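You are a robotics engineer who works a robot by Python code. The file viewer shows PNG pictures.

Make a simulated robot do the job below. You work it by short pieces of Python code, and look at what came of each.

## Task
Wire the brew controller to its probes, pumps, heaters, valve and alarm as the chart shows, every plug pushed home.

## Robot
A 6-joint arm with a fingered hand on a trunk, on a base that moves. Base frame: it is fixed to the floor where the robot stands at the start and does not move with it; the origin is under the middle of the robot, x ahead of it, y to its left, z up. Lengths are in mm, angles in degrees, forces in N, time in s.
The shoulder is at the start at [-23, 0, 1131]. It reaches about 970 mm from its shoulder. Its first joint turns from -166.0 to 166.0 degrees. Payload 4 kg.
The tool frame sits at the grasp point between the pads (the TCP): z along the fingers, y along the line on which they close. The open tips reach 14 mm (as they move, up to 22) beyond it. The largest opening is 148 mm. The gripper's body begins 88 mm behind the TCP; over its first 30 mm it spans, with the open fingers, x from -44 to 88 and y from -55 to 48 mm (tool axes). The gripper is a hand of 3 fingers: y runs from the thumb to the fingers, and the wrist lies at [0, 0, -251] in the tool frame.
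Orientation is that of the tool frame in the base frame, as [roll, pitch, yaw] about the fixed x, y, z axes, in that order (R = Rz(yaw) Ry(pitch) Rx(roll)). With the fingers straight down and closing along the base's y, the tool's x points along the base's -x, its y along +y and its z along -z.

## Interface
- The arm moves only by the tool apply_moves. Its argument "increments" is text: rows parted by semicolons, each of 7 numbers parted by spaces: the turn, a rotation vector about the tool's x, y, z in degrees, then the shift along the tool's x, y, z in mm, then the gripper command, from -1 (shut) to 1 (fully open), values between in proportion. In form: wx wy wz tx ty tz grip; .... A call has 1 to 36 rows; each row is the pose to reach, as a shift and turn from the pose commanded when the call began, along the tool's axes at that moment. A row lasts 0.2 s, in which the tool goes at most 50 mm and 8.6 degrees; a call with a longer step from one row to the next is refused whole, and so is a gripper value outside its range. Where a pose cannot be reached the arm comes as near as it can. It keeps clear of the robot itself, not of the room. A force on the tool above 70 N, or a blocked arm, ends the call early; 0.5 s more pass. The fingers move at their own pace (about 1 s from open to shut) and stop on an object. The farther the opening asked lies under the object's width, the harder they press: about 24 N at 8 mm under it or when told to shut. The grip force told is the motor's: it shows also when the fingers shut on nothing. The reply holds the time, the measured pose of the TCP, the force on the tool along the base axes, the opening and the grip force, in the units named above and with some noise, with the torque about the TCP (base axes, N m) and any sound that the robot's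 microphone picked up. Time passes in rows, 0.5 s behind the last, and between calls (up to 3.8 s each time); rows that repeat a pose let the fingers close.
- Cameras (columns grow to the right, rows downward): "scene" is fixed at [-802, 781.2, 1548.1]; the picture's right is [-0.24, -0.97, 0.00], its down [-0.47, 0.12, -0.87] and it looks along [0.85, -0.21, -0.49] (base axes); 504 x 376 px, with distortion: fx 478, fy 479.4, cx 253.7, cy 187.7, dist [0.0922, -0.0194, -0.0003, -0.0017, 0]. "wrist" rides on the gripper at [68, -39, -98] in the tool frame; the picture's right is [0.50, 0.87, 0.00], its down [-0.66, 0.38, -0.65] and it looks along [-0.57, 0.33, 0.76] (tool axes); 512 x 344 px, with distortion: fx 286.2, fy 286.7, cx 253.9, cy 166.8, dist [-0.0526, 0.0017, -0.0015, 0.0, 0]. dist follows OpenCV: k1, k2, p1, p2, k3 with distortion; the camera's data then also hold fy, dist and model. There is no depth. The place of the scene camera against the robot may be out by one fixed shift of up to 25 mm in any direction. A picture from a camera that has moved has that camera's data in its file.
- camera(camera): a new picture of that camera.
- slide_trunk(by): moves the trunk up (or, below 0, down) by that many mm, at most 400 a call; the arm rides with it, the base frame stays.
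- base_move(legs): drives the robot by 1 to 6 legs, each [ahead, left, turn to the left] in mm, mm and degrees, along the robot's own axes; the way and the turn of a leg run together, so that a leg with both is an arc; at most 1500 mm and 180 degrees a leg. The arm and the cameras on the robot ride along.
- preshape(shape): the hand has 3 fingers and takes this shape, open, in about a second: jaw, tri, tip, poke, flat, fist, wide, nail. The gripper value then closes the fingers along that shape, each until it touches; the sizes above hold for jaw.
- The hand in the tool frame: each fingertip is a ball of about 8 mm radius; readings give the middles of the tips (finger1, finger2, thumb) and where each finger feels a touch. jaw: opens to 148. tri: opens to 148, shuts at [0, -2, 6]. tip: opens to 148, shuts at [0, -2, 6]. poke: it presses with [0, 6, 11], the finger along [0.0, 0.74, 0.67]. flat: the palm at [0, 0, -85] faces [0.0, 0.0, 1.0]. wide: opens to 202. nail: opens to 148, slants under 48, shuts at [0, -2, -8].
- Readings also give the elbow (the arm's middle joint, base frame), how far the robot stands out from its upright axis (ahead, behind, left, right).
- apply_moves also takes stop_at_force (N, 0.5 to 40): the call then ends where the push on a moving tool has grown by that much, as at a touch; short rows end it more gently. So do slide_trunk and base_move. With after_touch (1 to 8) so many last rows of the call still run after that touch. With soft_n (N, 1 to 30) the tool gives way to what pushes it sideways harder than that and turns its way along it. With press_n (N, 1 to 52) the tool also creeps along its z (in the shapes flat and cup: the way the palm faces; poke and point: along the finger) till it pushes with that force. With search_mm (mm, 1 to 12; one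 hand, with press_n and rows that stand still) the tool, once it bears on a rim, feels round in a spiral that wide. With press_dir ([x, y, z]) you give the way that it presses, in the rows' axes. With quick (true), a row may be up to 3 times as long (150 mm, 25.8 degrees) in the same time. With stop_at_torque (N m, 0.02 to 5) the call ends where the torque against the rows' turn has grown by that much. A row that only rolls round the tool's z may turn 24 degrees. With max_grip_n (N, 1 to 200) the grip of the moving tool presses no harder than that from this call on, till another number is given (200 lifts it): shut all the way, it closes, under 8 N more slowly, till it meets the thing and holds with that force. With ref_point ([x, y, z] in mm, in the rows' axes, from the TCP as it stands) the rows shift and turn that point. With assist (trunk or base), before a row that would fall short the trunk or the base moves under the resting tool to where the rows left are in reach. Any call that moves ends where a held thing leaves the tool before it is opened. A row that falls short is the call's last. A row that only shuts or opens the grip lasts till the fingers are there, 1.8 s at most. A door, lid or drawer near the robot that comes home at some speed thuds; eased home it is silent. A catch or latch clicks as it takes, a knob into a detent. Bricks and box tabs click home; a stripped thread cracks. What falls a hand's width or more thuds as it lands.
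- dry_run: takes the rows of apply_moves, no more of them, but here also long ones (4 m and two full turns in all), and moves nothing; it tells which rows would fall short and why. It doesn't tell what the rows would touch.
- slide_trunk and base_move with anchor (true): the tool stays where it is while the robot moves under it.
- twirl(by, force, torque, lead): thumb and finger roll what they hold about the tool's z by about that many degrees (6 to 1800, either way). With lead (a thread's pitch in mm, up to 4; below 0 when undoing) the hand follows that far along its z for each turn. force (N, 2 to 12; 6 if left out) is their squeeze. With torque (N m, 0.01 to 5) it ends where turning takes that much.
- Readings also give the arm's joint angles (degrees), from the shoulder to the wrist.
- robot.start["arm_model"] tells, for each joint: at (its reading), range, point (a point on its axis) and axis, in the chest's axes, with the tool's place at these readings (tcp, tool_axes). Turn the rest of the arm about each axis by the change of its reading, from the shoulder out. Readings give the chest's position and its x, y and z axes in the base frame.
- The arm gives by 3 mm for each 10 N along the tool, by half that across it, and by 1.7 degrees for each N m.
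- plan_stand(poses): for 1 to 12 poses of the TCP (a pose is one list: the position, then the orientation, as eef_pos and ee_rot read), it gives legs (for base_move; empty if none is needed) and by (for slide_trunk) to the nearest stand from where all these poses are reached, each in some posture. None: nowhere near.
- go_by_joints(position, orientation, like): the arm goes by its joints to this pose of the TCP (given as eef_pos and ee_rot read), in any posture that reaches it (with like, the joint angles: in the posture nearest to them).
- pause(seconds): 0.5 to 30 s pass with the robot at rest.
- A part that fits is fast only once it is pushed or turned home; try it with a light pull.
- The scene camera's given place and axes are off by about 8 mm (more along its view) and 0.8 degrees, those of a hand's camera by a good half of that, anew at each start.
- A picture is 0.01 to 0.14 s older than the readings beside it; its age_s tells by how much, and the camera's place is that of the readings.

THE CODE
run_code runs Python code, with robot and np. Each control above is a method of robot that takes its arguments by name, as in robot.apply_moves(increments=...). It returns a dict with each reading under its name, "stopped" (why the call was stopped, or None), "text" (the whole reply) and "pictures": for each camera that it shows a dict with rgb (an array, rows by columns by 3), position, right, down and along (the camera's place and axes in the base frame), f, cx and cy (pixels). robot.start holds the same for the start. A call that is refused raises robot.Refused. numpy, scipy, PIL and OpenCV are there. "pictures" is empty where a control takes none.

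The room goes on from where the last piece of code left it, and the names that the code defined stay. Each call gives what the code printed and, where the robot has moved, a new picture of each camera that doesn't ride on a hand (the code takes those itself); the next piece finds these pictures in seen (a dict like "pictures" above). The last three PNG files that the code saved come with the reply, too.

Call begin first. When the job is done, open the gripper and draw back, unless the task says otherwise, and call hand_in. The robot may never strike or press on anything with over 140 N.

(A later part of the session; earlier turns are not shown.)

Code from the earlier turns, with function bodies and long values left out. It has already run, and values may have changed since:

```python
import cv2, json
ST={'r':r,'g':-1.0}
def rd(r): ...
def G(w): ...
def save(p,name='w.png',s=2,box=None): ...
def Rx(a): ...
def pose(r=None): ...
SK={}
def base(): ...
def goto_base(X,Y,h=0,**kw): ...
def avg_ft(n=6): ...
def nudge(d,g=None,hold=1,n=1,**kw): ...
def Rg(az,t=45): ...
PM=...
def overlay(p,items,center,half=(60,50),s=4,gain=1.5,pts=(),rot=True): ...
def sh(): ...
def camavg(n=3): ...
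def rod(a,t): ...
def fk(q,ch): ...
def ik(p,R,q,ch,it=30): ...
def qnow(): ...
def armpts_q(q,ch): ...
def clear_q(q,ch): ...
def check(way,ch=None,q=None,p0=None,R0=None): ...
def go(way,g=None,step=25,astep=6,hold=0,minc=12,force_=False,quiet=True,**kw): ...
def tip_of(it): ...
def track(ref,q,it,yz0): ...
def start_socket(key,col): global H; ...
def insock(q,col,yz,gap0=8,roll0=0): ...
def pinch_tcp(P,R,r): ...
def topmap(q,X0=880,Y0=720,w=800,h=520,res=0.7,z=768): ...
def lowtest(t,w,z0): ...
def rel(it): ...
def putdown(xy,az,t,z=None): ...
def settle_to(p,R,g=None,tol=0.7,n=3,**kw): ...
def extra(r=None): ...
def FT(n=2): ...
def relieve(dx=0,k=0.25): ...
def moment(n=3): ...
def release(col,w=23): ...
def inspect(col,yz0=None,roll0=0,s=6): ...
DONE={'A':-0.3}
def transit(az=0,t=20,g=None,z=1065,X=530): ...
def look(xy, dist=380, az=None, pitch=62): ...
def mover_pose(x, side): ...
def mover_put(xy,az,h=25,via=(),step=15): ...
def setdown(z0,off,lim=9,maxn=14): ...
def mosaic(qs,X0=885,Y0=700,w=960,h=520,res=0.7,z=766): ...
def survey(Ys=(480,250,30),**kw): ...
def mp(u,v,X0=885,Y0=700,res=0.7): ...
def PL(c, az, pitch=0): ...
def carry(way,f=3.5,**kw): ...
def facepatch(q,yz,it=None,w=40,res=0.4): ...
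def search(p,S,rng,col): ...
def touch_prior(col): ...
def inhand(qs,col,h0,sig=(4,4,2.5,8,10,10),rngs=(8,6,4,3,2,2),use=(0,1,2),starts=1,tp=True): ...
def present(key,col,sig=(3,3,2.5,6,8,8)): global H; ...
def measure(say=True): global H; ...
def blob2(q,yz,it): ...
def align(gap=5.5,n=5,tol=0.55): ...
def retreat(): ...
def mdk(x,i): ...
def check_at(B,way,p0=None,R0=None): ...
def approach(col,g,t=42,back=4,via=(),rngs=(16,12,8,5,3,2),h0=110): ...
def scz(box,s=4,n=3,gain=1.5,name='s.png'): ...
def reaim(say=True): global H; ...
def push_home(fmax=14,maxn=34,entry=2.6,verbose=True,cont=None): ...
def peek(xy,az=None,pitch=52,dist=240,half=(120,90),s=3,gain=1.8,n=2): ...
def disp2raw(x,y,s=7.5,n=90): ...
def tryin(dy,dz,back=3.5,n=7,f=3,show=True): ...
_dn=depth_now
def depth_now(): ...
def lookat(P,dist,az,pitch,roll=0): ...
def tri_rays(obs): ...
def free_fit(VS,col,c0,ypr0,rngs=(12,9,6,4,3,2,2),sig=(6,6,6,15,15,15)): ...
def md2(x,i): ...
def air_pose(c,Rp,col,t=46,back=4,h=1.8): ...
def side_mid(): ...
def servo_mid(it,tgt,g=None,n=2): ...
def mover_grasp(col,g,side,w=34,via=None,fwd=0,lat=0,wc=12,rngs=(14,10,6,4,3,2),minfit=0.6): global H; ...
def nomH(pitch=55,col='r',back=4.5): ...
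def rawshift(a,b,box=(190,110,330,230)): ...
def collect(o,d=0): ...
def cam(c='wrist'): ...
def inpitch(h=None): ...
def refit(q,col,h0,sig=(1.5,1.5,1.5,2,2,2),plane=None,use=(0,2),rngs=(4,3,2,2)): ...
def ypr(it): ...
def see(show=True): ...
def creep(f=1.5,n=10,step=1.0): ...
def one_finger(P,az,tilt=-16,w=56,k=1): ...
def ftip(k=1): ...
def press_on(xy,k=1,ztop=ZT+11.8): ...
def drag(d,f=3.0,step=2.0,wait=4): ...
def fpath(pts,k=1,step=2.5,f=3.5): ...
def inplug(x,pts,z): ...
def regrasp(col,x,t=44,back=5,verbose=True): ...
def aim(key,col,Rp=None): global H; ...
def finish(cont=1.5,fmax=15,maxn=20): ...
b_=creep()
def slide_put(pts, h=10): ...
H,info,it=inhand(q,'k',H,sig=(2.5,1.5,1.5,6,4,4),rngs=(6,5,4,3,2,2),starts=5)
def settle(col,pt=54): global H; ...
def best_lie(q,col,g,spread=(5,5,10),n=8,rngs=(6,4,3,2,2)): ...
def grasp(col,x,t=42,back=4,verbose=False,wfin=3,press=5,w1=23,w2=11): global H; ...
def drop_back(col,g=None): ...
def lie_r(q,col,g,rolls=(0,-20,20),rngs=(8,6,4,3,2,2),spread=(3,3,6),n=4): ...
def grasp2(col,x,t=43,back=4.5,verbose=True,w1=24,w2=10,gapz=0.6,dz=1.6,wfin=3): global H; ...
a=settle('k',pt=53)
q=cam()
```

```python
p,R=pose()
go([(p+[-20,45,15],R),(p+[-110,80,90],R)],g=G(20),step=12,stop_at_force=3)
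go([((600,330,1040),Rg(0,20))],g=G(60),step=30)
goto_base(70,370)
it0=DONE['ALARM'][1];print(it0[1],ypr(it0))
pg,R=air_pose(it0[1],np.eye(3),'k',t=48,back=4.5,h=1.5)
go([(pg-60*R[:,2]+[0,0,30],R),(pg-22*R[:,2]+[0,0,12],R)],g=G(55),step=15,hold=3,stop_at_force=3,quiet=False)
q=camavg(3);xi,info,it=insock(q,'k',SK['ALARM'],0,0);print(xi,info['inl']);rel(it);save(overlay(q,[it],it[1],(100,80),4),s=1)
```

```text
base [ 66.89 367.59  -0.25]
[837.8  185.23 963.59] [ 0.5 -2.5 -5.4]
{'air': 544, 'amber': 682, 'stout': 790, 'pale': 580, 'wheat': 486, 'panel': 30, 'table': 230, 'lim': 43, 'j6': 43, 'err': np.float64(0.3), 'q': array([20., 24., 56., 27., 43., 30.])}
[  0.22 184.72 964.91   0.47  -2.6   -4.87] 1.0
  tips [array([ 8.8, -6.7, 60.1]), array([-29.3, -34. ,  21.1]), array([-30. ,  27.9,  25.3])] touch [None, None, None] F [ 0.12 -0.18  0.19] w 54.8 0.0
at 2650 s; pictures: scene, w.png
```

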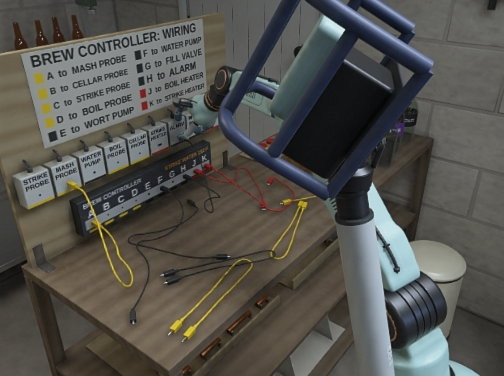

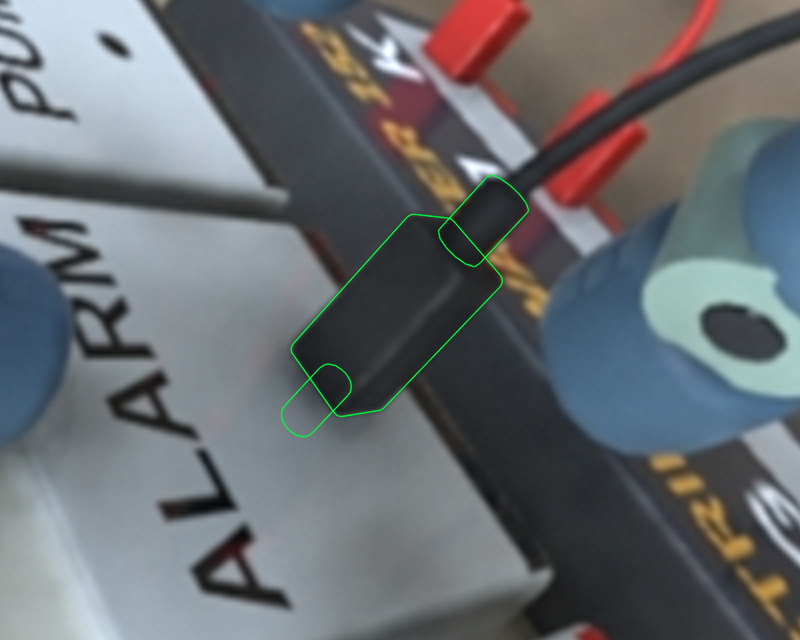

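```python
import inspect
print(pose(),base())
print(it,pg,R)
```

```text
Kof (p)
Rc (p)
ray (p, uv)
proj (p, X)
onz (p, uv, z)
onplane (p, uv, P0, n)
tri (obs)
up (uv, s)
ortho (p, O, ex, ey, w, h, res=1.0)
sh ()
rd (r)
pose (r=None)
G (w)
rows_to (way, step=40, astep=7, hold=0, p0=None, R0=None)
fmt (rows, p0, R0)
run_rows (rows, **kw)
move (p=None, R=None, g=None, step=40, astep=7, hold=0, **kw)
dry (way)
cam (c='wrist')
save (p, name='w.png', s=2, box=None)
Rz (a)
Ry (a)
Rx (a)
force (r=None)
fixcam (p)
Rl (az=0, tilt=0)
tile (ims, nc, s=1, name='w.png', rot=False)
least_squares (fun, x0, jac='2-point', bounds=(-inf, inf), method='trf', ftol=1e-08, xtol=1e-08, gtol=1e-08, x_scale=None, loss='linear', f_scale=1.0, diff_step=None, tr_solver=None, tr_options=None, jac_sparsity=None, max_nfev=None, verbose=0, args=(), kwargs=None, callback=None, workers=None)
feats (p)
normed (p, uv)
res (x, per=False)
fitpl (Q)
blob (p, yz, win=9, res=0.25, X=None, ret=False)
cv (p, y, z)
labelmask (p, col)
bottle_axis (views, col, guess)
vert (p, c, w=120, z1=1040, h=300, res=0.4)
circ (c, r, z, n=60)
draw (p, curves, s=3, box=None, gain=1.0, cols=None, rot=True)
base ()
goto_base (X, Y, h=0, **kw)
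rr (uv, s=1.5, off=(0, 0))
show (r=None)
tipat (c, R)
avg_ft (n=6)
nudge (d, g=None, hold=1, n=1, **kw)
probe (d, N=6, st=2)
at (c, R, off)
ctr ()
plumb (R, dxy, deg)
setdown (z0, off, lim=9, maxn=14)
shoulder ()
armpts (p, R, S=None)
clear (p, R, S=None)
tips ()
Rg (az, t=45)
map_coordinates (input, coordinates, output=None, order=3, mode='constant', cval=0.0, prefilter=True)
gaussian_filter (input, sigma, order=0, output=None, mode='reflect', cval=0.0, truncate=4.0, *, radius=None, axes=None)
parts (m)
fproj (p, X)
outlines (p, m, c, R)
fingermask (p)
samples (p, m, c, R, use=(0, 1, 2), occ=None, ds=2.0)
lum (p)
search (p, S, rng, col)
edge_res (p, m, c, R, S, Q)
fit (views, col, x0, model, prior=None, rngs=(8, 6, 4, 3, 2, 2), use=(0, 1, 2))
overlay (p, items, center, half=(60, 50), s=4, gain=1.5, pts=(), rot=True)
md (x, i)
lie (p, col, g, rngs=(14, 10, 6, 4, 3, 2))
grasp_pose (x, col, t=45, back=6, r=17, h=8)
touch (d, dist, f=2.0, step=1.0, g=None)
nominal_inhand (col, t=45, back=6)
camavg (n=3)
inhand (qs, col, h0, sig=(4, 4, 2.5, 8, 10, 10), rngs=(8, 6, 4, 3, 2, 2), use=(0, 1, 2), starts=1, tp=True)
check (way, ch=None, q=None, p0=None, R0=None)
go (way, g=None, step=25, astep=6, hold=0, minc=12, force_=False, quiet=True, **kw)
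hand_for (H, tip, Rp=array([[1., 0., 0.],
       [0., 1., 0.],
       [0., 0., 1.]]), col='y')
chest (r=None)
rod (a, t)
fk (q, ch)
ik (p, R, q, ch, it=30)
qnow ()
armpts_q (q, ch)
clear_q (q, ch)
tip_of (it)
facepatch (q, yz, it=None, w=40, res=0.4)
track (ref, q, it, yz0)
start_socket (key, col)
measure (say=True)
insock (q, col, yz, gap0=8, roll0=0)
pinch_tcp (P, R, r)
topmap (q, X0=880, Y0=720, w=800, h=520, res=0.7, z=768)
lowtest (t, w, z0)
approach (col, g, t=42, back=4, via=(), rngs=(16, 12, 8, 5, 3, 2), h0=110)
rel (it)
putdown (xy, az, t, z=None)
settle_to (p, R, g=None, tol=0.7, n=3, **kw)
grasp (col, x, t=42, back=4, verbose=False, wfin=3, press=5, w1=23, w2=11)
present (key, col, sig=(3, 3, 2.5, 6, 8, 8))
align (gap=5.5, n=5, tol=0.55)
extra (r=None)
FT (n=2)
relieve (dx=0, k=0.25)
moment (n=3)
release (col, w=23)
transit (az=0, t=20, g=None, z=1065, X=530)
look (xy, dist=380, az=None, pitch=62)
mover_pose (x, side)
mover_grasp (col, g, side, w=34, via=None, fwd=0, lat=0, wc=12, rngs=(14, 10, 6, 4, 3, 2), minfit=0.6)
mover_put (xy, az, h=25, via=(), step=15)
mosaic (qs, X0=885, Y0=700, w=960, h=520, res=0.7, z=766)
survey (Ys=(480, 250, 30), **kw)
mp (u, v, X0=885, Y0=700, res=0.7)
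PL (c, az, pitch=0)
carry (way, f=3.5, **kw)
_fp (q, yz, it=None, w=40, res=0.4)
depth_now ()
push_home (fmax=14, maxn=34, entry=2.6, verbose=True, cont=None)
touch_prior (col)
blob2 (q, yz, it)
retreat ()
mdk (x, i)
check_at (B, way, p0=None, R0=None)
scz (box, s=4, n=3, gain=1.5, name='s.png')
reaim (say=True)
peek (xy, az=None, pitch=52, dist=240, half=(120, 90), s=3, gain=1.8, n=2)
disp2raw (x, y, s=7.5, n=90)
tryin (dy, dz, back=3.5, n=7, f=3, show=True)
_dn ()
lookat (P, dist, az, pitch, roll=0)
tri_rays (obs)
free_fit (VS, col, c0, ypr0, rngs=(12, 9, 6, 4, 3, 2, 2), sig=(6, 6, 6, 15, 15, 15))
md_ (x, i)
md2 (x, i)
pr (x)
side_mid ()
servo_mid (it, tgt, g=None, n=2)
nomH (pitch=55, col='r', back=4.5)
rawshift (a, b, box=(190, 110, 330, 230))
collect (o, d=0)
inpitch (h=None)
refit (q, col, h0, sig=(1.5, 1.5, 1.5, 2, 2, 2), plane=None, use=(0, 2), rngs=(4, 3, 2, 2))
ypr (it)
see (show=True)
creep (f=1.5, n=10, step=1.0)
one_finger (P, az, tilt=-16, w=56, k=1)
ftip (k=1)
drag (d, f=3.0, step=2.0, wait=4)
press_on (xy, k=1, ztop=772.8)
fpath (pts, k=1, step=2.5, f=3.5)
inplug (x, pts, z)
settle (col, pt=54)
drop_back (col, g=None)
regrasp (col, x, t=44, back=5, verbose=True)
aim (key, col, Rp=None)
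finish (cont=1.5, fmax=15, maxn=20)
slide_put (pts, h=10)
best_lie (q, col, g, spread=(5, 5, 10), n=8, rngs=(6, 4, 3, 2, 2))
lie_r (q, col, g, rolls=(0, -20, 20), rngs=(8, 6, 4, 3, 2, 2), spread=(3, 3, 6), n=4)
grasp2 (col, x, t=43, back=4.5, verbose=True, w1=24, w2=10, gapz=0.6, dz=1.6, wfin=3)
(array([ 814.07,  182.97, 1003.2 ]), array([[ 0.58,  0.33,  0.74],
       [ 0.5 , -0.87, -0.  ],
       [ 0.64,  0.37, -0.67]])) [ 67.06 367.33  -0.25]
({'L': 27.2, 'W': 12.5, 'H': 11.8, 'pl': 9.5, 'pw': 5.5, 'ph': 5.5, 'bl': 10, 'bd': 7}, array([837.19, 184.61, 964.28]), array([[ 1.  , -0.  , -0.05],
       [ 0.01,  1.  ,  0.08],
       [ 0.05, -0.08,  1.  ]])) [829.97 185.23 975.46] [[ 0.58  0.33  0.74]
 [ 0.5  -0.87  0.  ]
 [ 0.64  0.37 -0.67]]
at 2650 s; pictures: none, as the robot has not moved
```

```python
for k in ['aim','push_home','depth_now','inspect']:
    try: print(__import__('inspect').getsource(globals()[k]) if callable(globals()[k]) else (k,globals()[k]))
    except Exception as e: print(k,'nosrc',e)
q=camavg(2);save(overlay(q,[it],it[1],(256,172),2,gain=1.6),'w.png',1)
scz((200,60,504,330),s=3)
```

```text
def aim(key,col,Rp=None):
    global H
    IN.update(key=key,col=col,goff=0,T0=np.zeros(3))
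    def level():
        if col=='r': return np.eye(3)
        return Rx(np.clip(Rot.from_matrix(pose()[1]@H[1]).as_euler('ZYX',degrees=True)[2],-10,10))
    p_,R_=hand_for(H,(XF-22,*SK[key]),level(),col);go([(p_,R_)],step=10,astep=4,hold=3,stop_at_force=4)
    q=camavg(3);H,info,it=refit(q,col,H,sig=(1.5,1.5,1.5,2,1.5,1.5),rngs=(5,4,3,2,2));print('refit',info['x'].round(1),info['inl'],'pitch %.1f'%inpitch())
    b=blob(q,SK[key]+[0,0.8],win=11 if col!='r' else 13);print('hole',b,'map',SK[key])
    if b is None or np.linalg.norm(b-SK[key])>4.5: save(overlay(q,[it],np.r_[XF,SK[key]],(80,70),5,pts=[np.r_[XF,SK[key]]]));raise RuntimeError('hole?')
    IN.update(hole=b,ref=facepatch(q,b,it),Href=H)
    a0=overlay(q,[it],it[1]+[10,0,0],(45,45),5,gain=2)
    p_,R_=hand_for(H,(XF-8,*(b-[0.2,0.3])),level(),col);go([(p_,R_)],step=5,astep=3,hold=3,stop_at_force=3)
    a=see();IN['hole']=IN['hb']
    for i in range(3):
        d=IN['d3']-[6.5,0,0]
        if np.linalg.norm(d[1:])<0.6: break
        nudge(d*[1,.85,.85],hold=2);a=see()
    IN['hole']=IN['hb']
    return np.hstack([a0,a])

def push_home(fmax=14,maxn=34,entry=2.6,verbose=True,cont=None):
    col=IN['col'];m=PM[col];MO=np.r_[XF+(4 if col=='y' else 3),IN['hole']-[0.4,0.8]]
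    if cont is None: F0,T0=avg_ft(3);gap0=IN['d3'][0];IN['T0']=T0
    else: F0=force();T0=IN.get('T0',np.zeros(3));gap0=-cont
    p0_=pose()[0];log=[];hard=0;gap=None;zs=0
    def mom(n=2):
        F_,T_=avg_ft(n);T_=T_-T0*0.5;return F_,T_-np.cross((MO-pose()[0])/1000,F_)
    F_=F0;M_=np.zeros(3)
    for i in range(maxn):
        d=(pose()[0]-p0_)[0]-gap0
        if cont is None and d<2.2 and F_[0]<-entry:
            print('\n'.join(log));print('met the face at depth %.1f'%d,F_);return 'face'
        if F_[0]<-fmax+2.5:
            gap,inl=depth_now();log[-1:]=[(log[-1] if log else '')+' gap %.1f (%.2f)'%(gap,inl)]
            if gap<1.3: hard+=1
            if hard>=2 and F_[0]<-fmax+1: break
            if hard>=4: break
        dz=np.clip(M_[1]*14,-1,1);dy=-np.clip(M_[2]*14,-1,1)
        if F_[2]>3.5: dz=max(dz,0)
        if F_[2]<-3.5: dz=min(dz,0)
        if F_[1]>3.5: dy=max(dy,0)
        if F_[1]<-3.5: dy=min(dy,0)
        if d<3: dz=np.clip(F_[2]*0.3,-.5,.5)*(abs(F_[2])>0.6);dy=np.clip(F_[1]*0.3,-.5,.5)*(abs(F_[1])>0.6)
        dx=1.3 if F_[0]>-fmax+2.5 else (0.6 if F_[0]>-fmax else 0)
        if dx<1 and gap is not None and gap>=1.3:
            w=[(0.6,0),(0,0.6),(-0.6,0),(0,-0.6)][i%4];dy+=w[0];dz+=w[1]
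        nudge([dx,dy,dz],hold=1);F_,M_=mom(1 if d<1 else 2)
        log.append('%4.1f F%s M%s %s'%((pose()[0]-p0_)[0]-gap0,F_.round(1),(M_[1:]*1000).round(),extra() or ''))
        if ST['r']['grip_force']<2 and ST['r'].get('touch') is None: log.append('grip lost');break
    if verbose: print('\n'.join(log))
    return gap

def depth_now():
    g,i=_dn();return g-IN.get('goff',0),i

at 2650 s; pictures: w.png, s.png
```

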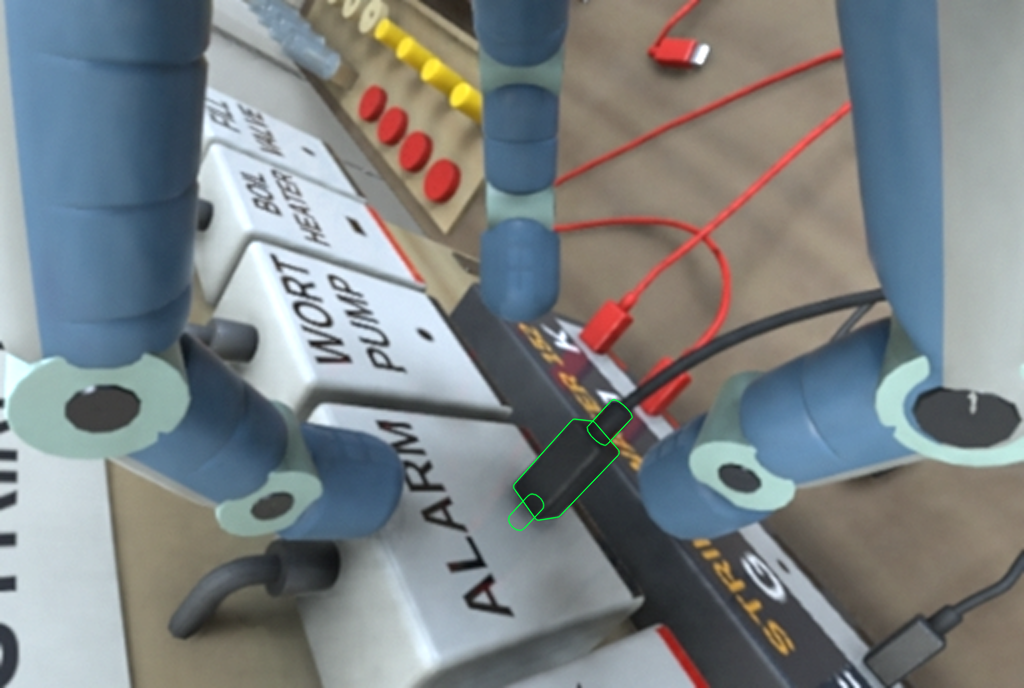

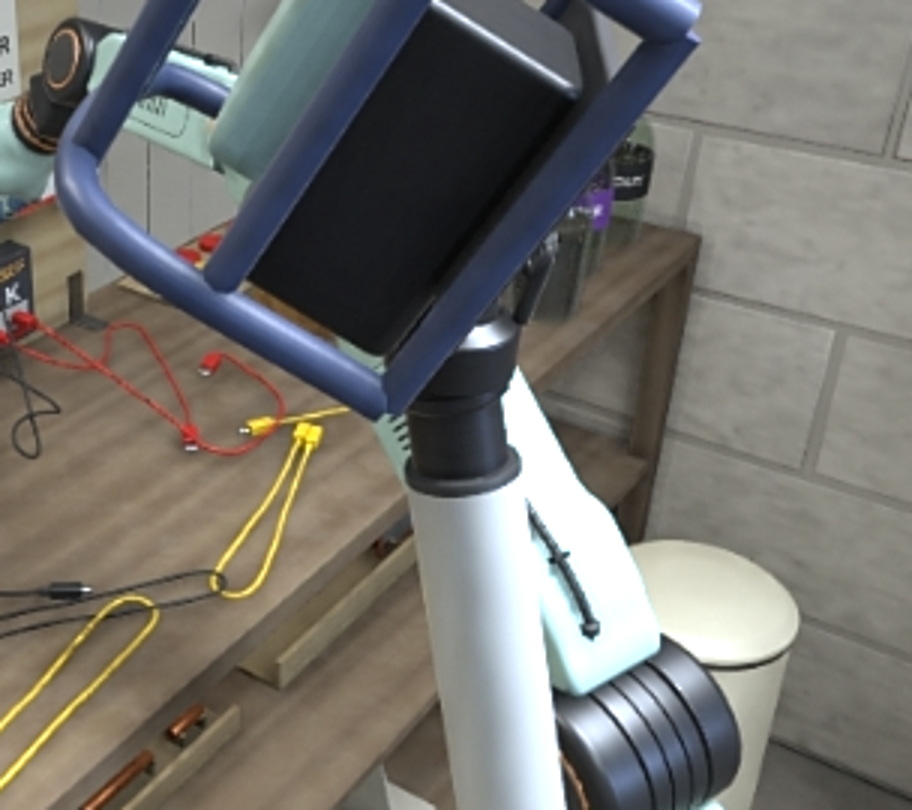

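```python
import linecache, re
import inspect as _insp
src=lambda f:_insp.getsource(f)
found=[]
for k,v in list(linecache.cache.items()):
    if len(v)>=3 and isinstance(v[2],list):
        t=''.join(v[2])
        if 'def inspect(' in t and 'linecache' not in t: found.append((k,t))
print([k for k,_ in found])
t=found[-1][1];i=t.index('def inspect(');L=t[i:].split('\n');body=[L[0]]
for l in L[1:]:
    if l.startswith(' '): body.append(l)
    else: break
print('\n'.join(body));exec('\n'.join(body),globals());print(inspect)
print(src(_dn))
```

```text
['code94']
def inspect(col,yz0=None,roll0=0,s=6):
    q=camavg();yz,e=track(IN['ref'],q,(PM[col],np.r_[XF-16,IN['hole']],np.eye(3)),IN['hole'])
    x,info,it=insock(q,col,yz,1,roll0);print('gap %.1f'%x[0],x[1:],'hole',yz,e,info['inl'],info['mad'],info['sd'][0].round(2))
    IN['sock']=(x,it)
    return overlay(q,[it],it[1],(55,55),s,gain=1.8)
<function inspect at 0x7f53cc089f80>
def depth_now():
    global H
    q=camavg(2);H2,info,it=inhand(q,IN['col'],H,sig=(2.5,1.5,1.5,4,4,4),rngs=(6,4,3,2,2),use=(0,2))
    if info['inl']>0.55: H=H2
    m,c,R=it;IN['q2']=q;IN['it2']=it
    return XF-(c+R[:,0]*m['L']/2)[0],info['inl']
at 2650 s; pictures: none, as the robot has not moved
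```

```python
itA=it
pg,R=air_pose(itA[1],itA[2],'k',t=46,back=4.5,h=1.8)
go([(pg+[-8,0,10],R)],g=G(34),step=5,hold=3,stop_at_force=3)
q=camavg(2);x,info,it=insock(q,'k',itA[1][1:],0.5,-5);print(x,info['inl'],it[1]);rel(it)
a0=overlay(q,[it],it[1],(70,60),4,gain=1.8)
pg,R=air_pose(it[1],Rx(x[5]),'k',t=46,back=4.5,h=1.8)
go([(pg,R)],g=G(27),step=4,hold=3,stop_at_force=3)
q=camavg(2);x,info,it=insock(q,'k',it[1][1:],0.5,x[5]);print(x,info['inl'],it[1]);rel(it)
save(np.hstack([a0,overlay(q,[it],it[1],(70,60),4,gain=1.8)]),s=1)
```

```text
[ -0.2  185.14 964.95   1.46  -4.03  -7.79] 0.97 [837.63 184.8  964.01]
  tips [array([ 6.9, -3.9, 37.1]), array([-19.3, -21.7,   9.6]), array([-19. ,  21. ,  11.6])] touch [None, None, None] F [ 0.32  0.09 -0.01] w 32.6 0.0
STOPPED: stopped in row 5: the force on the tool changed by as much as was asked; the commanded pose now lies on the row's line, as far along as the tool got
[ -0.34 185.63 964.02   0.72  -3.19  -7.58] 1.0 [837.76 185.47 963.28]
  tips [array([ 5.6, -0. , 24. ]), array([-14.6, -17.8,   3.2]), array([-15. ,  19.3,   4.1])] touch [array([16.6,  0.7, 46. ]), None, None] F [-5.16 -0.32 -1.4 ] w 26.4 0.1
at 2653 s; pictures: scene, w.png
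```

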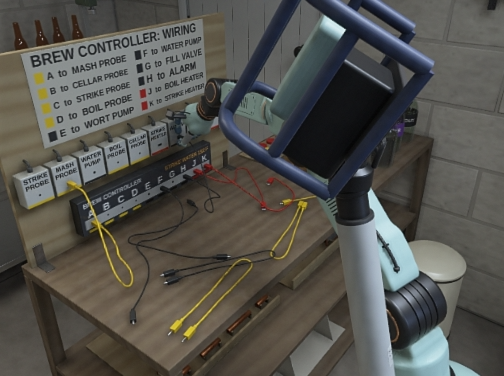

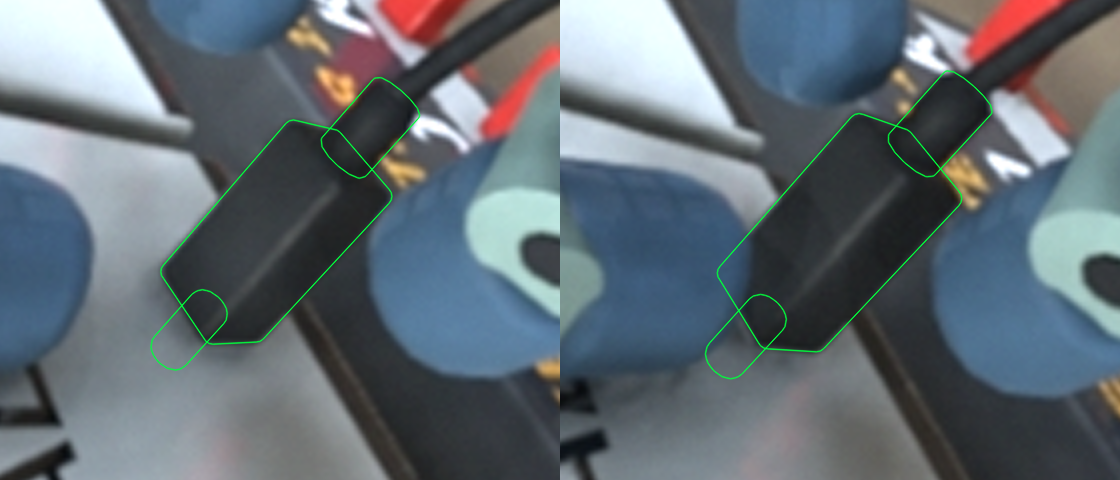

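```python
nudge([-2.5,0,0],n=2,hold=1);nudge([0,0,0],g=G(21),hold=3);rel(it)
servo_mid(it,(-11.5,0,3.0),n=2);rel(it)
```

```text
tips [array([ 2.6, -0.9, 22.4]), array([-14.5, -15.2,   7.3]), array([-15.2,  13.7,   6.8])] touch [None, array([-15. ,  -7.8,   5.2]), None] F [-1.91 -0.46 -0.09] w 20.0 0.1
  tips [array([ 6.6,  1.9, 23.5]), array([-14. , -14.3,   5.1]), array([-13.3,  16.6,   4.9])] touch [array([16.3,  0.4, 44.7]), None, None] F [-1.62 -0.14  0.8 ] w 20.4 0.1
at 2659 s; pictures: scene
```

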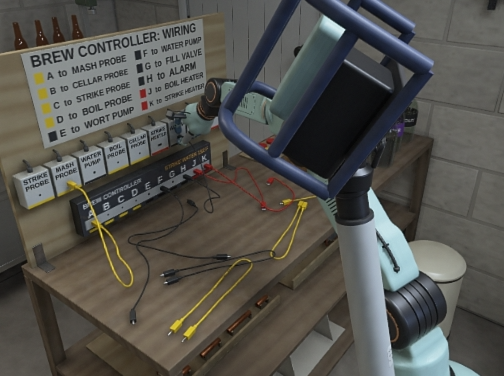

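```python
nudge([-3,0,0],n=2,hold=1)
pg,R=air_pose(it[1],Rx(-6),'k',t=54,back=4.5,h=2.0)
go([(pg+[-5,0,1],R)],g=G(21),step=3,astep=2,hold=3,stop_at_force=3);rel(it)
q=camavg(2);x,info,it=insock(q,'k',it[1][1:],0.5,x[5]);print(x,info['inl'],it[1]);rel(it)
servo_mid(it,(-10.5,0,2.5),n=3);rel(it)
q=camavg(2);save(overlay(q,[it],it[1],(70,60),5,gain=1.8),s=1)
```

```text
tips [array([ 3.7, -2.5, 23.9]), array([-13.9, -17.1,   2.6]), array([-12.9,  13.8,   2.9])] touch [None, None, None] F [-0.25 -0.1   0.12] w 20.6 0.0
[ -0.62 184.18 963.98  -2.62   0.08  17.03] 1.0 [838.03 184.77 964.  ]
  tips [array([ 2. ,  8.3, 22. ]), array([-13.4, -15. ,   8.1]), array([-14. ,  13.2,  -4.4])] touch [None, None, None] F [-0.25 -0.1   0.12] w 20.6 0.0
  tips [array([ 4.4, 10.1, 21.4]), array([ -9.9, -13.2,   7.9]), array([-10.4,  15. ,  -4.6])] touch [array([11.8, 10.1, 21.5]), None, None] F [-0.49 -0.69  0.18] w 19.7 0.0
at 2667 s; pictures: scene, w.png
```

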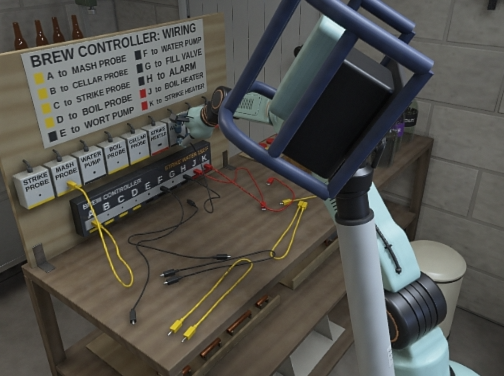

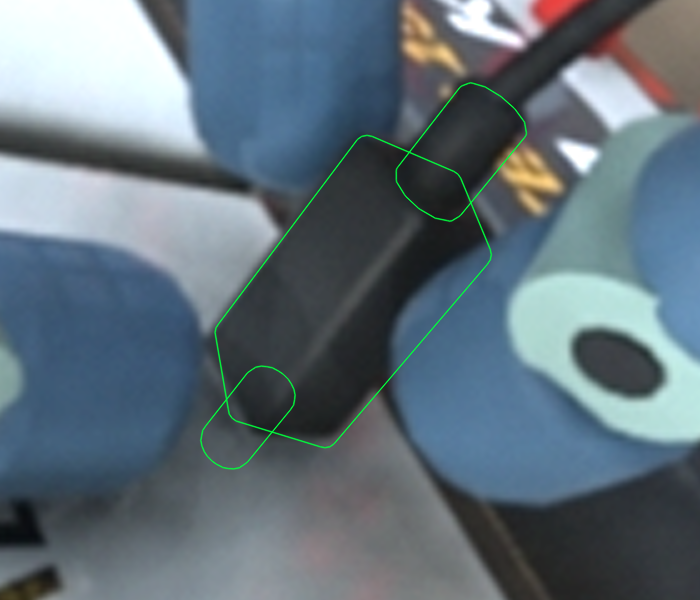

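```python
it=(PM['k'],np.array([837.8,184.9,964.0]),Rx(-7));rel(it)
nudge([0,0,0],g=G(4),hold=6);rel(it);rd(robot.pause(seconds=1));rel(it)
q=camavg(2);save(overlay(q,[it],it[1],(70,60),5,gain=1.8),s=1)
```

```text
tips [array([ 4.8,  0.2, 23.6]), array([-10.3, -15. ,   1.9]), array([-9.5, 15.9,  2. ])] touch [array([12.2, -0.2, 23.6]), None, None] F [-0.49 -0.69  0.18] w 19.7 0.0
  tips [array([-8.5,  0.1, 14.4]), array([ -8.1, -13.4,   5.4]), array([-8.5, 11. ,  5. ])] touch [array([-2.8,  0.8,  7.1]), array([-8.2, -7.3,  5.2]), array([-7.5,  6.5,  5. ])] F [-0.67  0.03  0.63] w 10.5 13.7
  tips [array([-8.5,  0.1, 14.3]), array([ -9.2, -12.4,   4.8]), array([-8.4, 11.1,  4.9])] touch [array([-2.6,  2.5,  7.4]), array([-9.2, -7.5,  5.4]), array([-7.8,  6. ,  5.6])] F [-0.3   0.14  0.74] w 10.6 13.9
at 2670 s; pictures: scene, w.png
```

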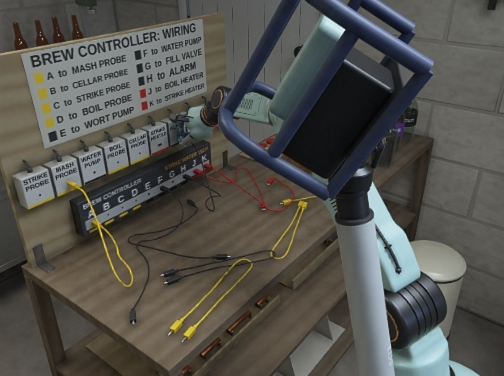

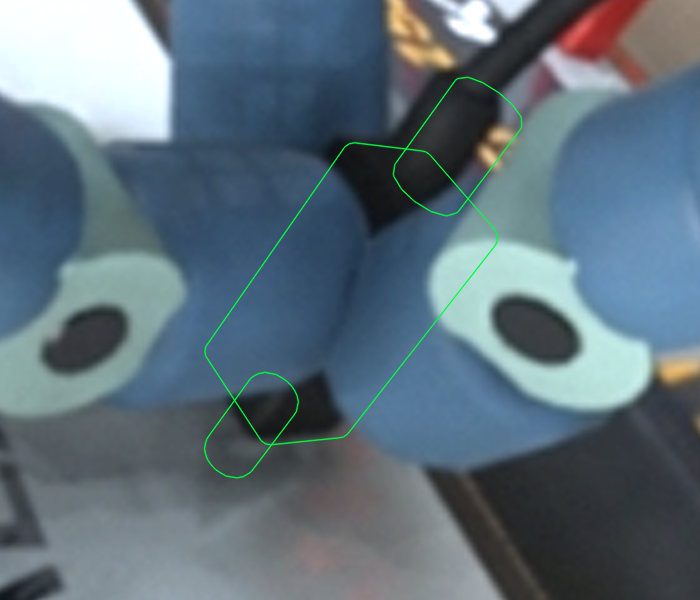

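```python
nudge([-1,0,0],g=G(19),hold=4);nudge([0,0.5,-3.2],n=2,hold=2);rel(it)
nudge([0.5,0,0],g=G(4),hold=6);rel(it);rd(robot.pause(seconds=1));rel(it)
q=camavg(2);save(overlay(q,[it],it[1],(70,60),5,gain=1.8),s=1)
```

```text
tips [array([ 3.6,  2.6, 18.5]), array([-10.2, -12.8,  -1.2]), array([-10.1,  16.9,  -0.3])] touch [None, array([-9.7, -6. ,  0.3]), None] F [-0.04 -0.46  0.27] w 18.0 0.1
  tips [array([-4.9,  1.8, 15.3]), array([-10.2, -10.5,   3.1]), array([-9.1, 11.6,  4.7])] touch [array([0. , 1.8, 8.1]), array([-9.4, -5.5,  4.7]), array([-9.4,  7.7,  5.4])] F [1.23 0.12 2.52] w 12.4 23.6
  tips [array([-5. ,  1.7, 15.4]), array([-10.2, -10.5,   3.2]), array([-9.1, 11.5,  4.8])] touch [array([-0. ,  1.6,  8.1]), array([-9.4, -5.3,  4.3]), array([-9. ,  7.7,  5. ])] F [1.81 0.2  3.  ] w 12.5 24.3
at 2676 s; pictures: scene, w.png
```

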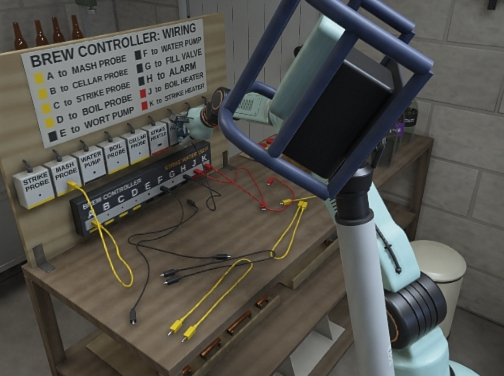

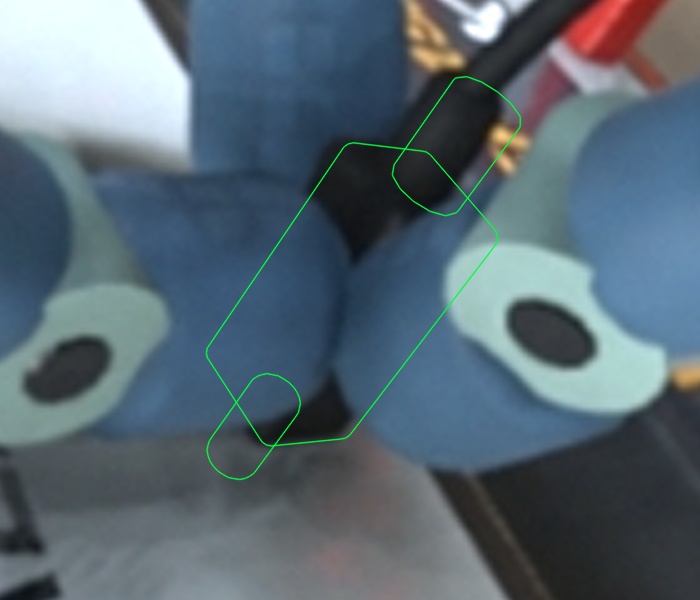

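```python
nudge([0,0,0.8],hold=1)
p0=pose()[0]
for i in range(14):
    nudge([-1.3,0,0],hold=1);F_,T_=avg_ft(1);print((pose()[0]-p0).round(1),F_.round(1),ST['r']['grip_width'],ST['r']['grip_force'],extra() or '')
    if ST['r']['grip_force']<5 or F_[0]>18: break
rel(it)
q=camavg(2);save(overlay(q,[it],it[1],(70,60),5,gain=1.8),s=1)
```

```text
[-0.2  0.1  0.3] [ 4.6 -0.8  3. ] 12.1 24.1 
[ 0.5 -0.8 -1.1] [ 7.1 -0.5  3.4] 12.2 23.8 
[-0.9 -1.  -0.7] [ 8.1 -0.2  4.4] 12.2 23.9 
[-2.9 -0.  -1.4] [ 7.9 -0.8  4.2] 12.2 23.9 
[-5.2 -0.5  0.3] [3.4 0.  2.9] 12.2 23.9 
[-7.8 -0.3 -0.6] [0.9 0.2 3.2] 12.2 24.1 
[-9.4 -0.6 -1.6] [-0.2 -0.  -0.3] 11.6 23.7 
[-11.3  -1.3  -1.2] [-0.1 -0.1 -0.1] 11.7 24.3 
[-11.4   0.1  -0.7] [-0.6  0.1 -0.4] 11.7 23.8 
[-12.7  -2.1  -1.8] [ 0.3  0.1 -0.3] 12.7 24.0 
[-14.7   0.4  -1.2] [ 0.3  0.2 -0.3] 12.3 23.8 
[-15.4  -1.4  -2.2] [ 0.2 -0.3 -0.2] 12.3 24.3 
[-16.6   0.2  -3.4] [ 0.1 -0.4  0.2] 12.3 24.9 
[-16.7   0.3  -0.9] [ 0.4  0.2 -0.3] 12.3 24.5 
  tips [array([-23.3,   2.8,  13.4]), array([-26.6,  -8.8,   3.2]), array([-26.7,  13.2,   3.9])] touch [array([-20.1,   4.7,   6.9]), array([-26.6,  -4.7,   2.5]), array([-26.6,   9.6,   3.3])] F [ 0.38  0.16 -0.3 ] w 12.3 24.5
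at 2695 s; pictures: scene, w.png
```

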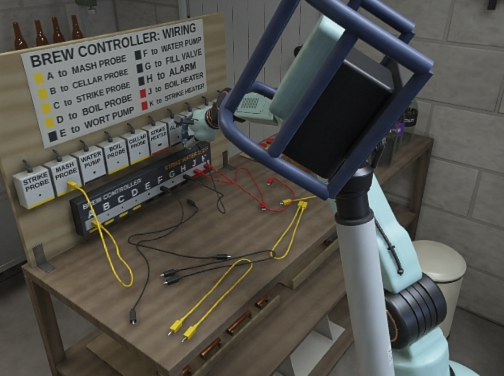

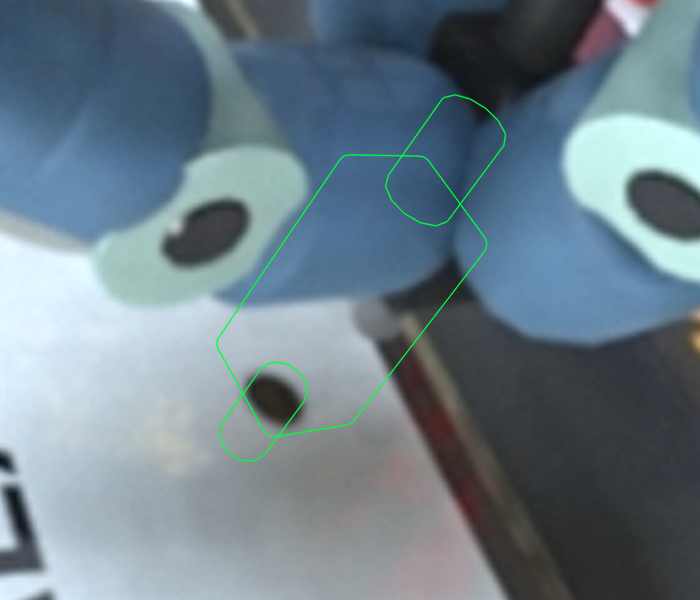

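```python
nudge([-25,0,0],n=5,hold=2)
a=settle('k',pt=60);print(ypr((PM['k'],None,pose()[1]@H[1])))
q=camavg(2);save(np.vstack([cv2.resize(overlay(q,[],q['tcp'],(256,172),2,gain=1.6),(1024,688)),np.pad(a,((0,0),(0,1024-a.shape[1]),(0,0)))]),s=1)
```

```text
pitch 61.7 [-0.8 -0.1  0.2  0.8  1.8  1.7] 1.0 19
  tips [array([-5.9,  1.2, 11.2]), array([ -8. , -10.7,   1.1]), array([-7.7, 11.3,  1.1])] touch [array([-2.3,  3.1,  4.9]), array([-8.2, -5.9, -0.2]), array([-7.8,  7.4,  1.4])] F [-0.22  0.08 -0.42] w 12.5 23.9
[ 0.7  8.1 -5.1]
at 2698 s; pictures: scene, w.png
```

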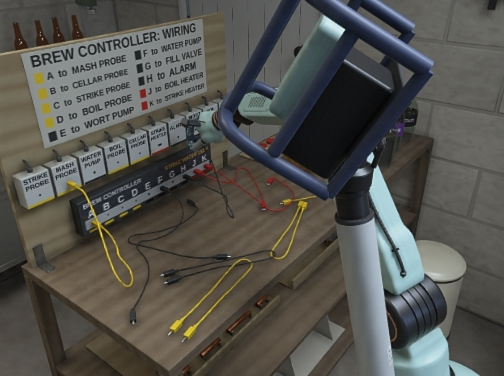

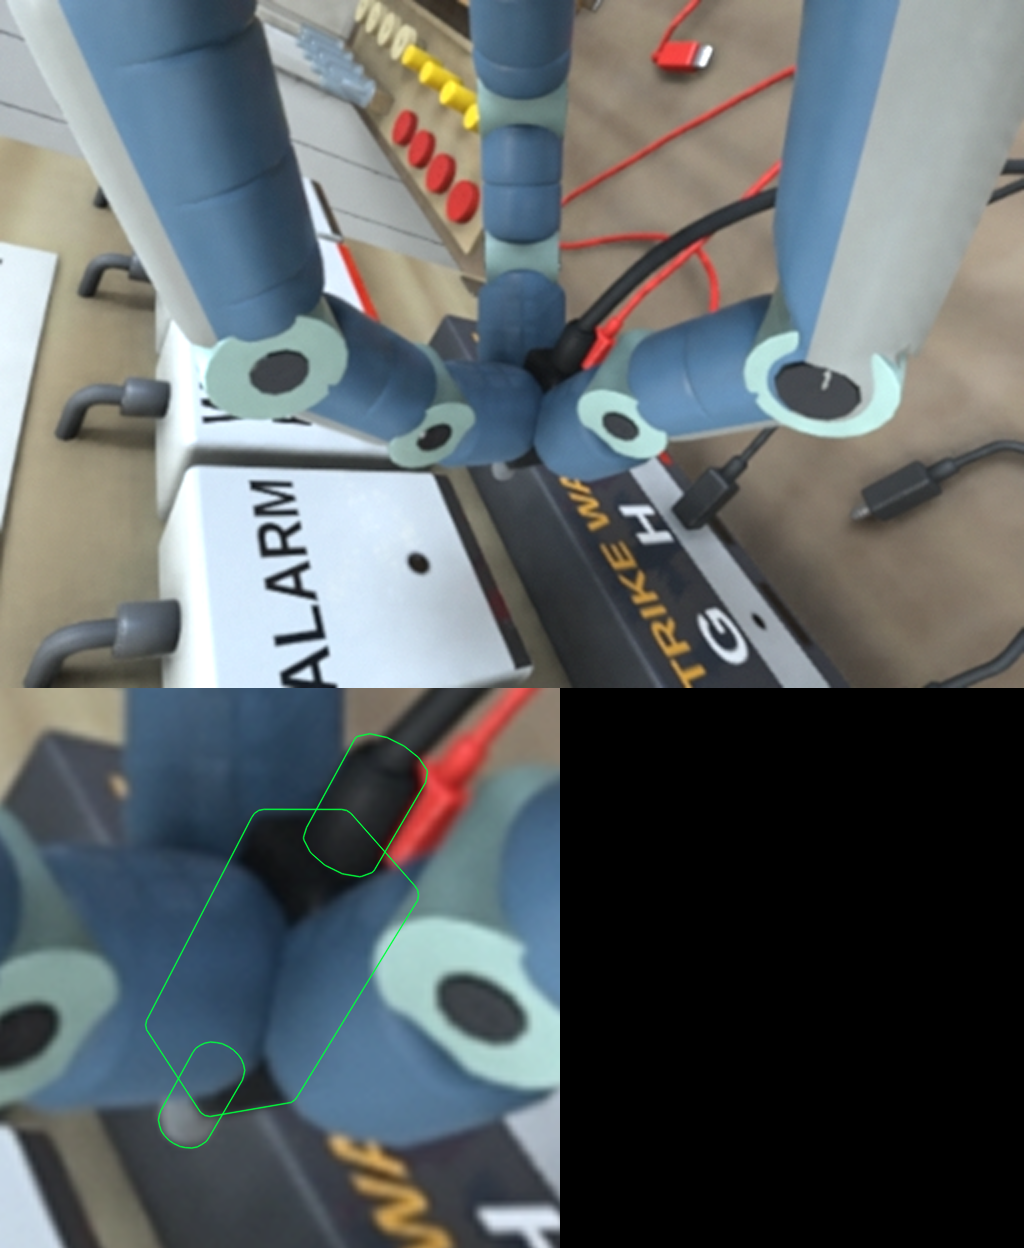

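```python
carry([PL((740,180,940),0,10),PL((660,170,880),0,15),PL((600,165,830),0,15)],quiet=False);sh()
scz((100,150,330,330),s=4)
q=camavg(2);save(overlay(q,[],q['tcp'],(256,172),2,gain=1.6),s=1)
```

```text
{'air': 479, 'amber': 624, 'stout': 731, 'pale': 531, 'wheat': 427, 'panel': 79, 'table': 71, 'lim': 27, 'j6': 23, 'err': np.float64(0.0), 'q': array([ 32.,   3., 119.,  89.,  26., -45.])}
p [593.99 167.74 840.7 ] F [ 0.14  0.02 -0.1 ] w 13.2 16.8 [[3.1, 1.9, 1.4], [-12.1, 7.9, 4.8], [0.1, -10.8, 4.8]] [[-0.5, -0.6, 6.9], [-9.6, 2.8, 4.6], [-2.1, -7.6, 3.9]] {}
at 2708 s; pictures: scene, s.png, w.png
```

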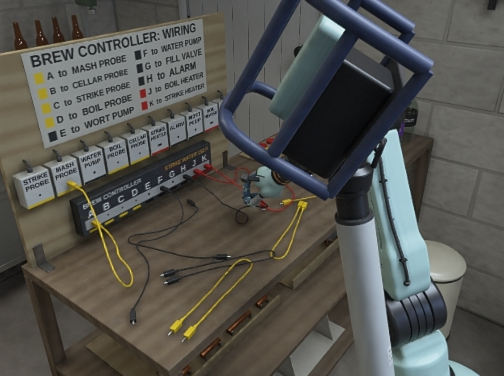

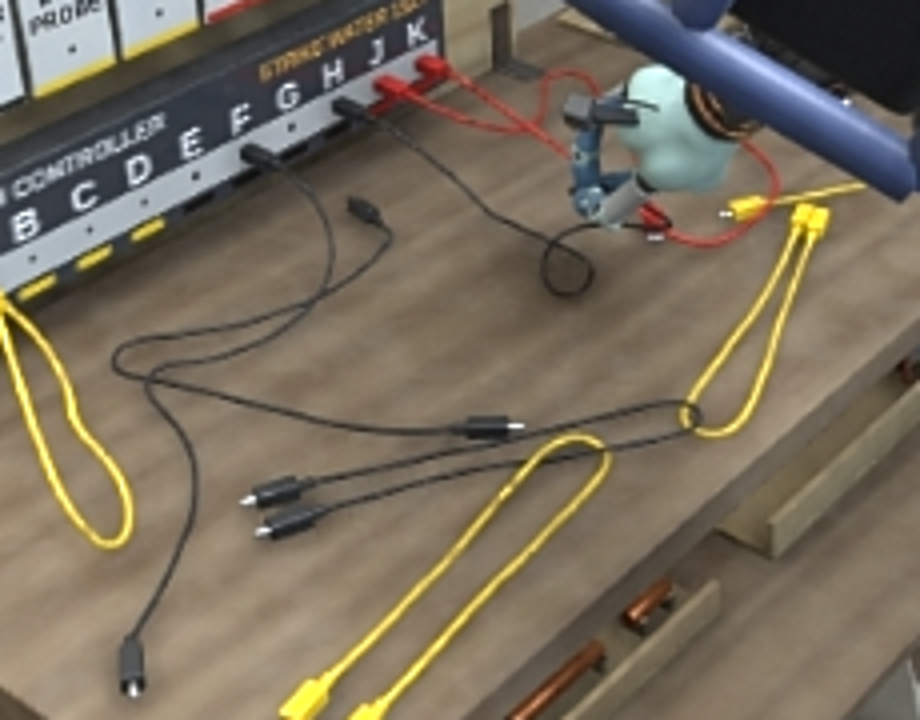

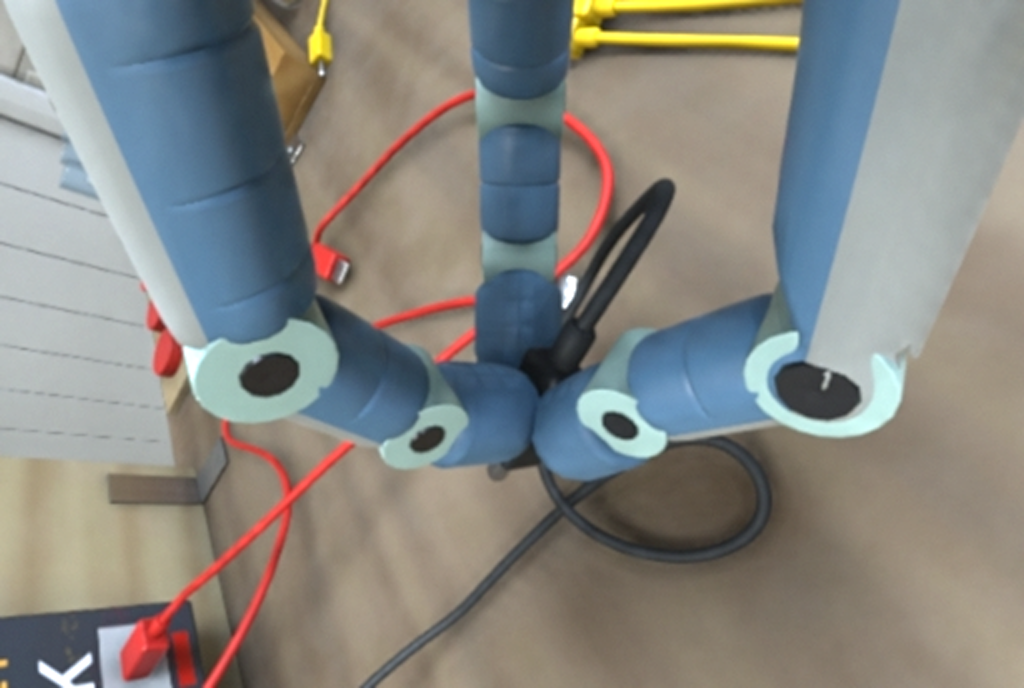

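```python
carry([PL((580,215,815),0,15),PL((570,255,800),0,15)],quiet=False);sh()
scz((100,150,330,330),s=4)
q=camavg(2);save(overlay(q,[],q['tcp'],(256,172),2,gain=1.6),s=1)
```

```text
{'air': 496, 'amber': 641, 'stout': 748, 'pale': 549, 'wheat': 445, 'panel': 256, 'table': 41, 'lim': 14, 'j6': 17, 'err': np.float64(0.0), 'q': array([ 20.,  -3., 133., 121.,  18., -72.])}
p [564.31 255.64 814.6 ] F [ 0.5  -0.01 -0.6 ] w 12.2 16.8 [[3.1, 1.9, 1.4], [-12.1, 7.9, 4.8], [0.1, -12.4, 4.2]] [[0.2, -0.3, 5.7], [-9.1, 2.6, 5.1], [-2.0, -7.1, 5.2]] {}
at 2712 s; pictures: scene, s.png, w.png
```

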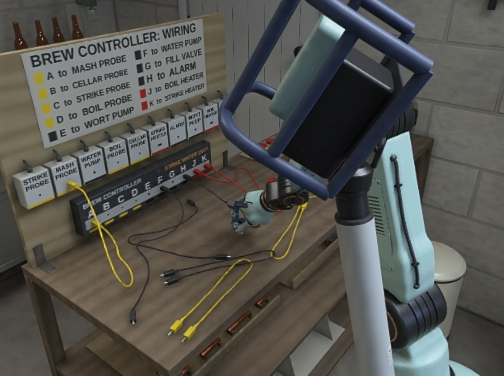

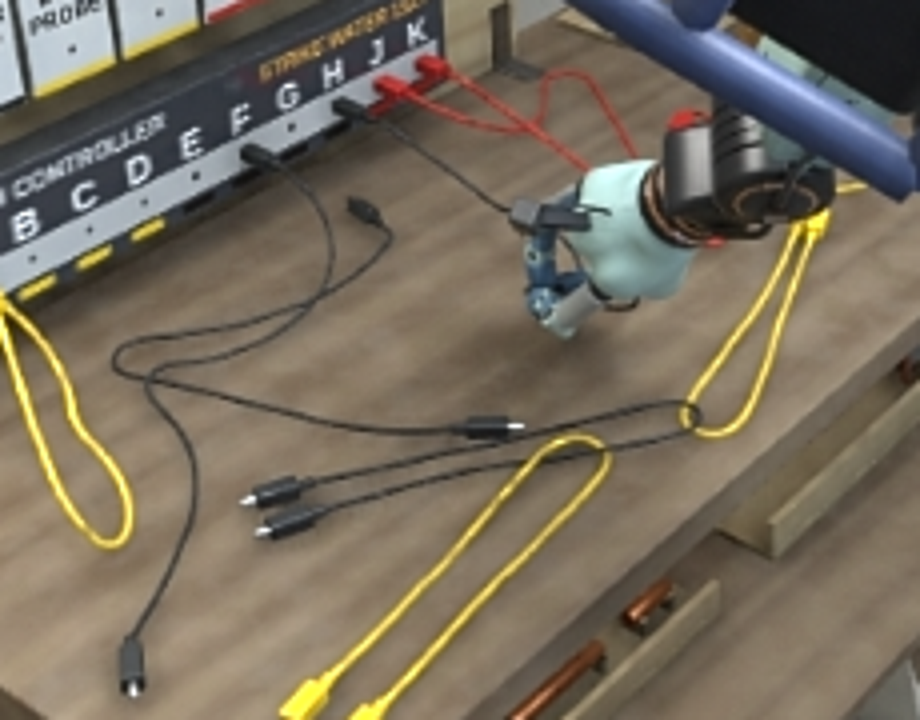

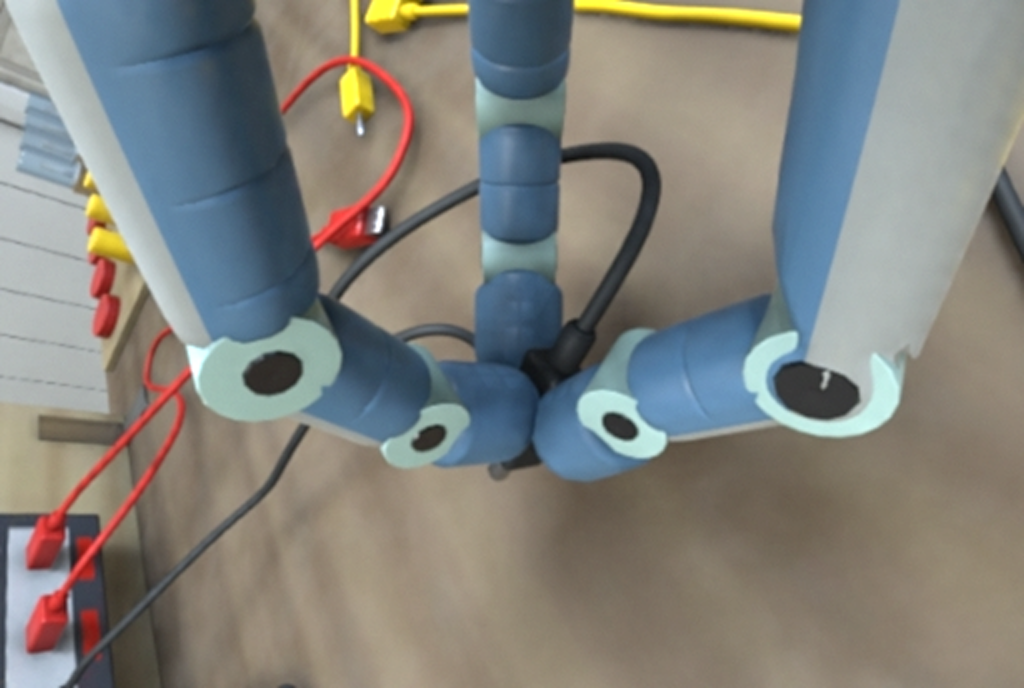

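```python
carry([PL((590,250,782),0,13)],quiet=False)
x,a=drop_back('k');save(a,s=1)
go([(pose()[0]+[-10,0,90],pose()[1])],g=G(70),step=20)
scz((100,150,330,330),s=4)
```

```text
{'air': 564, 'amber': 705, 'stout': 812, 'pale': 617, 'wheat': 513, 'panel': 261, 'table': 21, 'lim': 15, 'j6': 19, 'err': np.float64(0.0), 'q': array([ 19.,   2., 131., 134.,  21., -85.])}
[675.79 253.96  -6.07] 0.0
at 2722 s; pictures: scene, w.png, s.png
```

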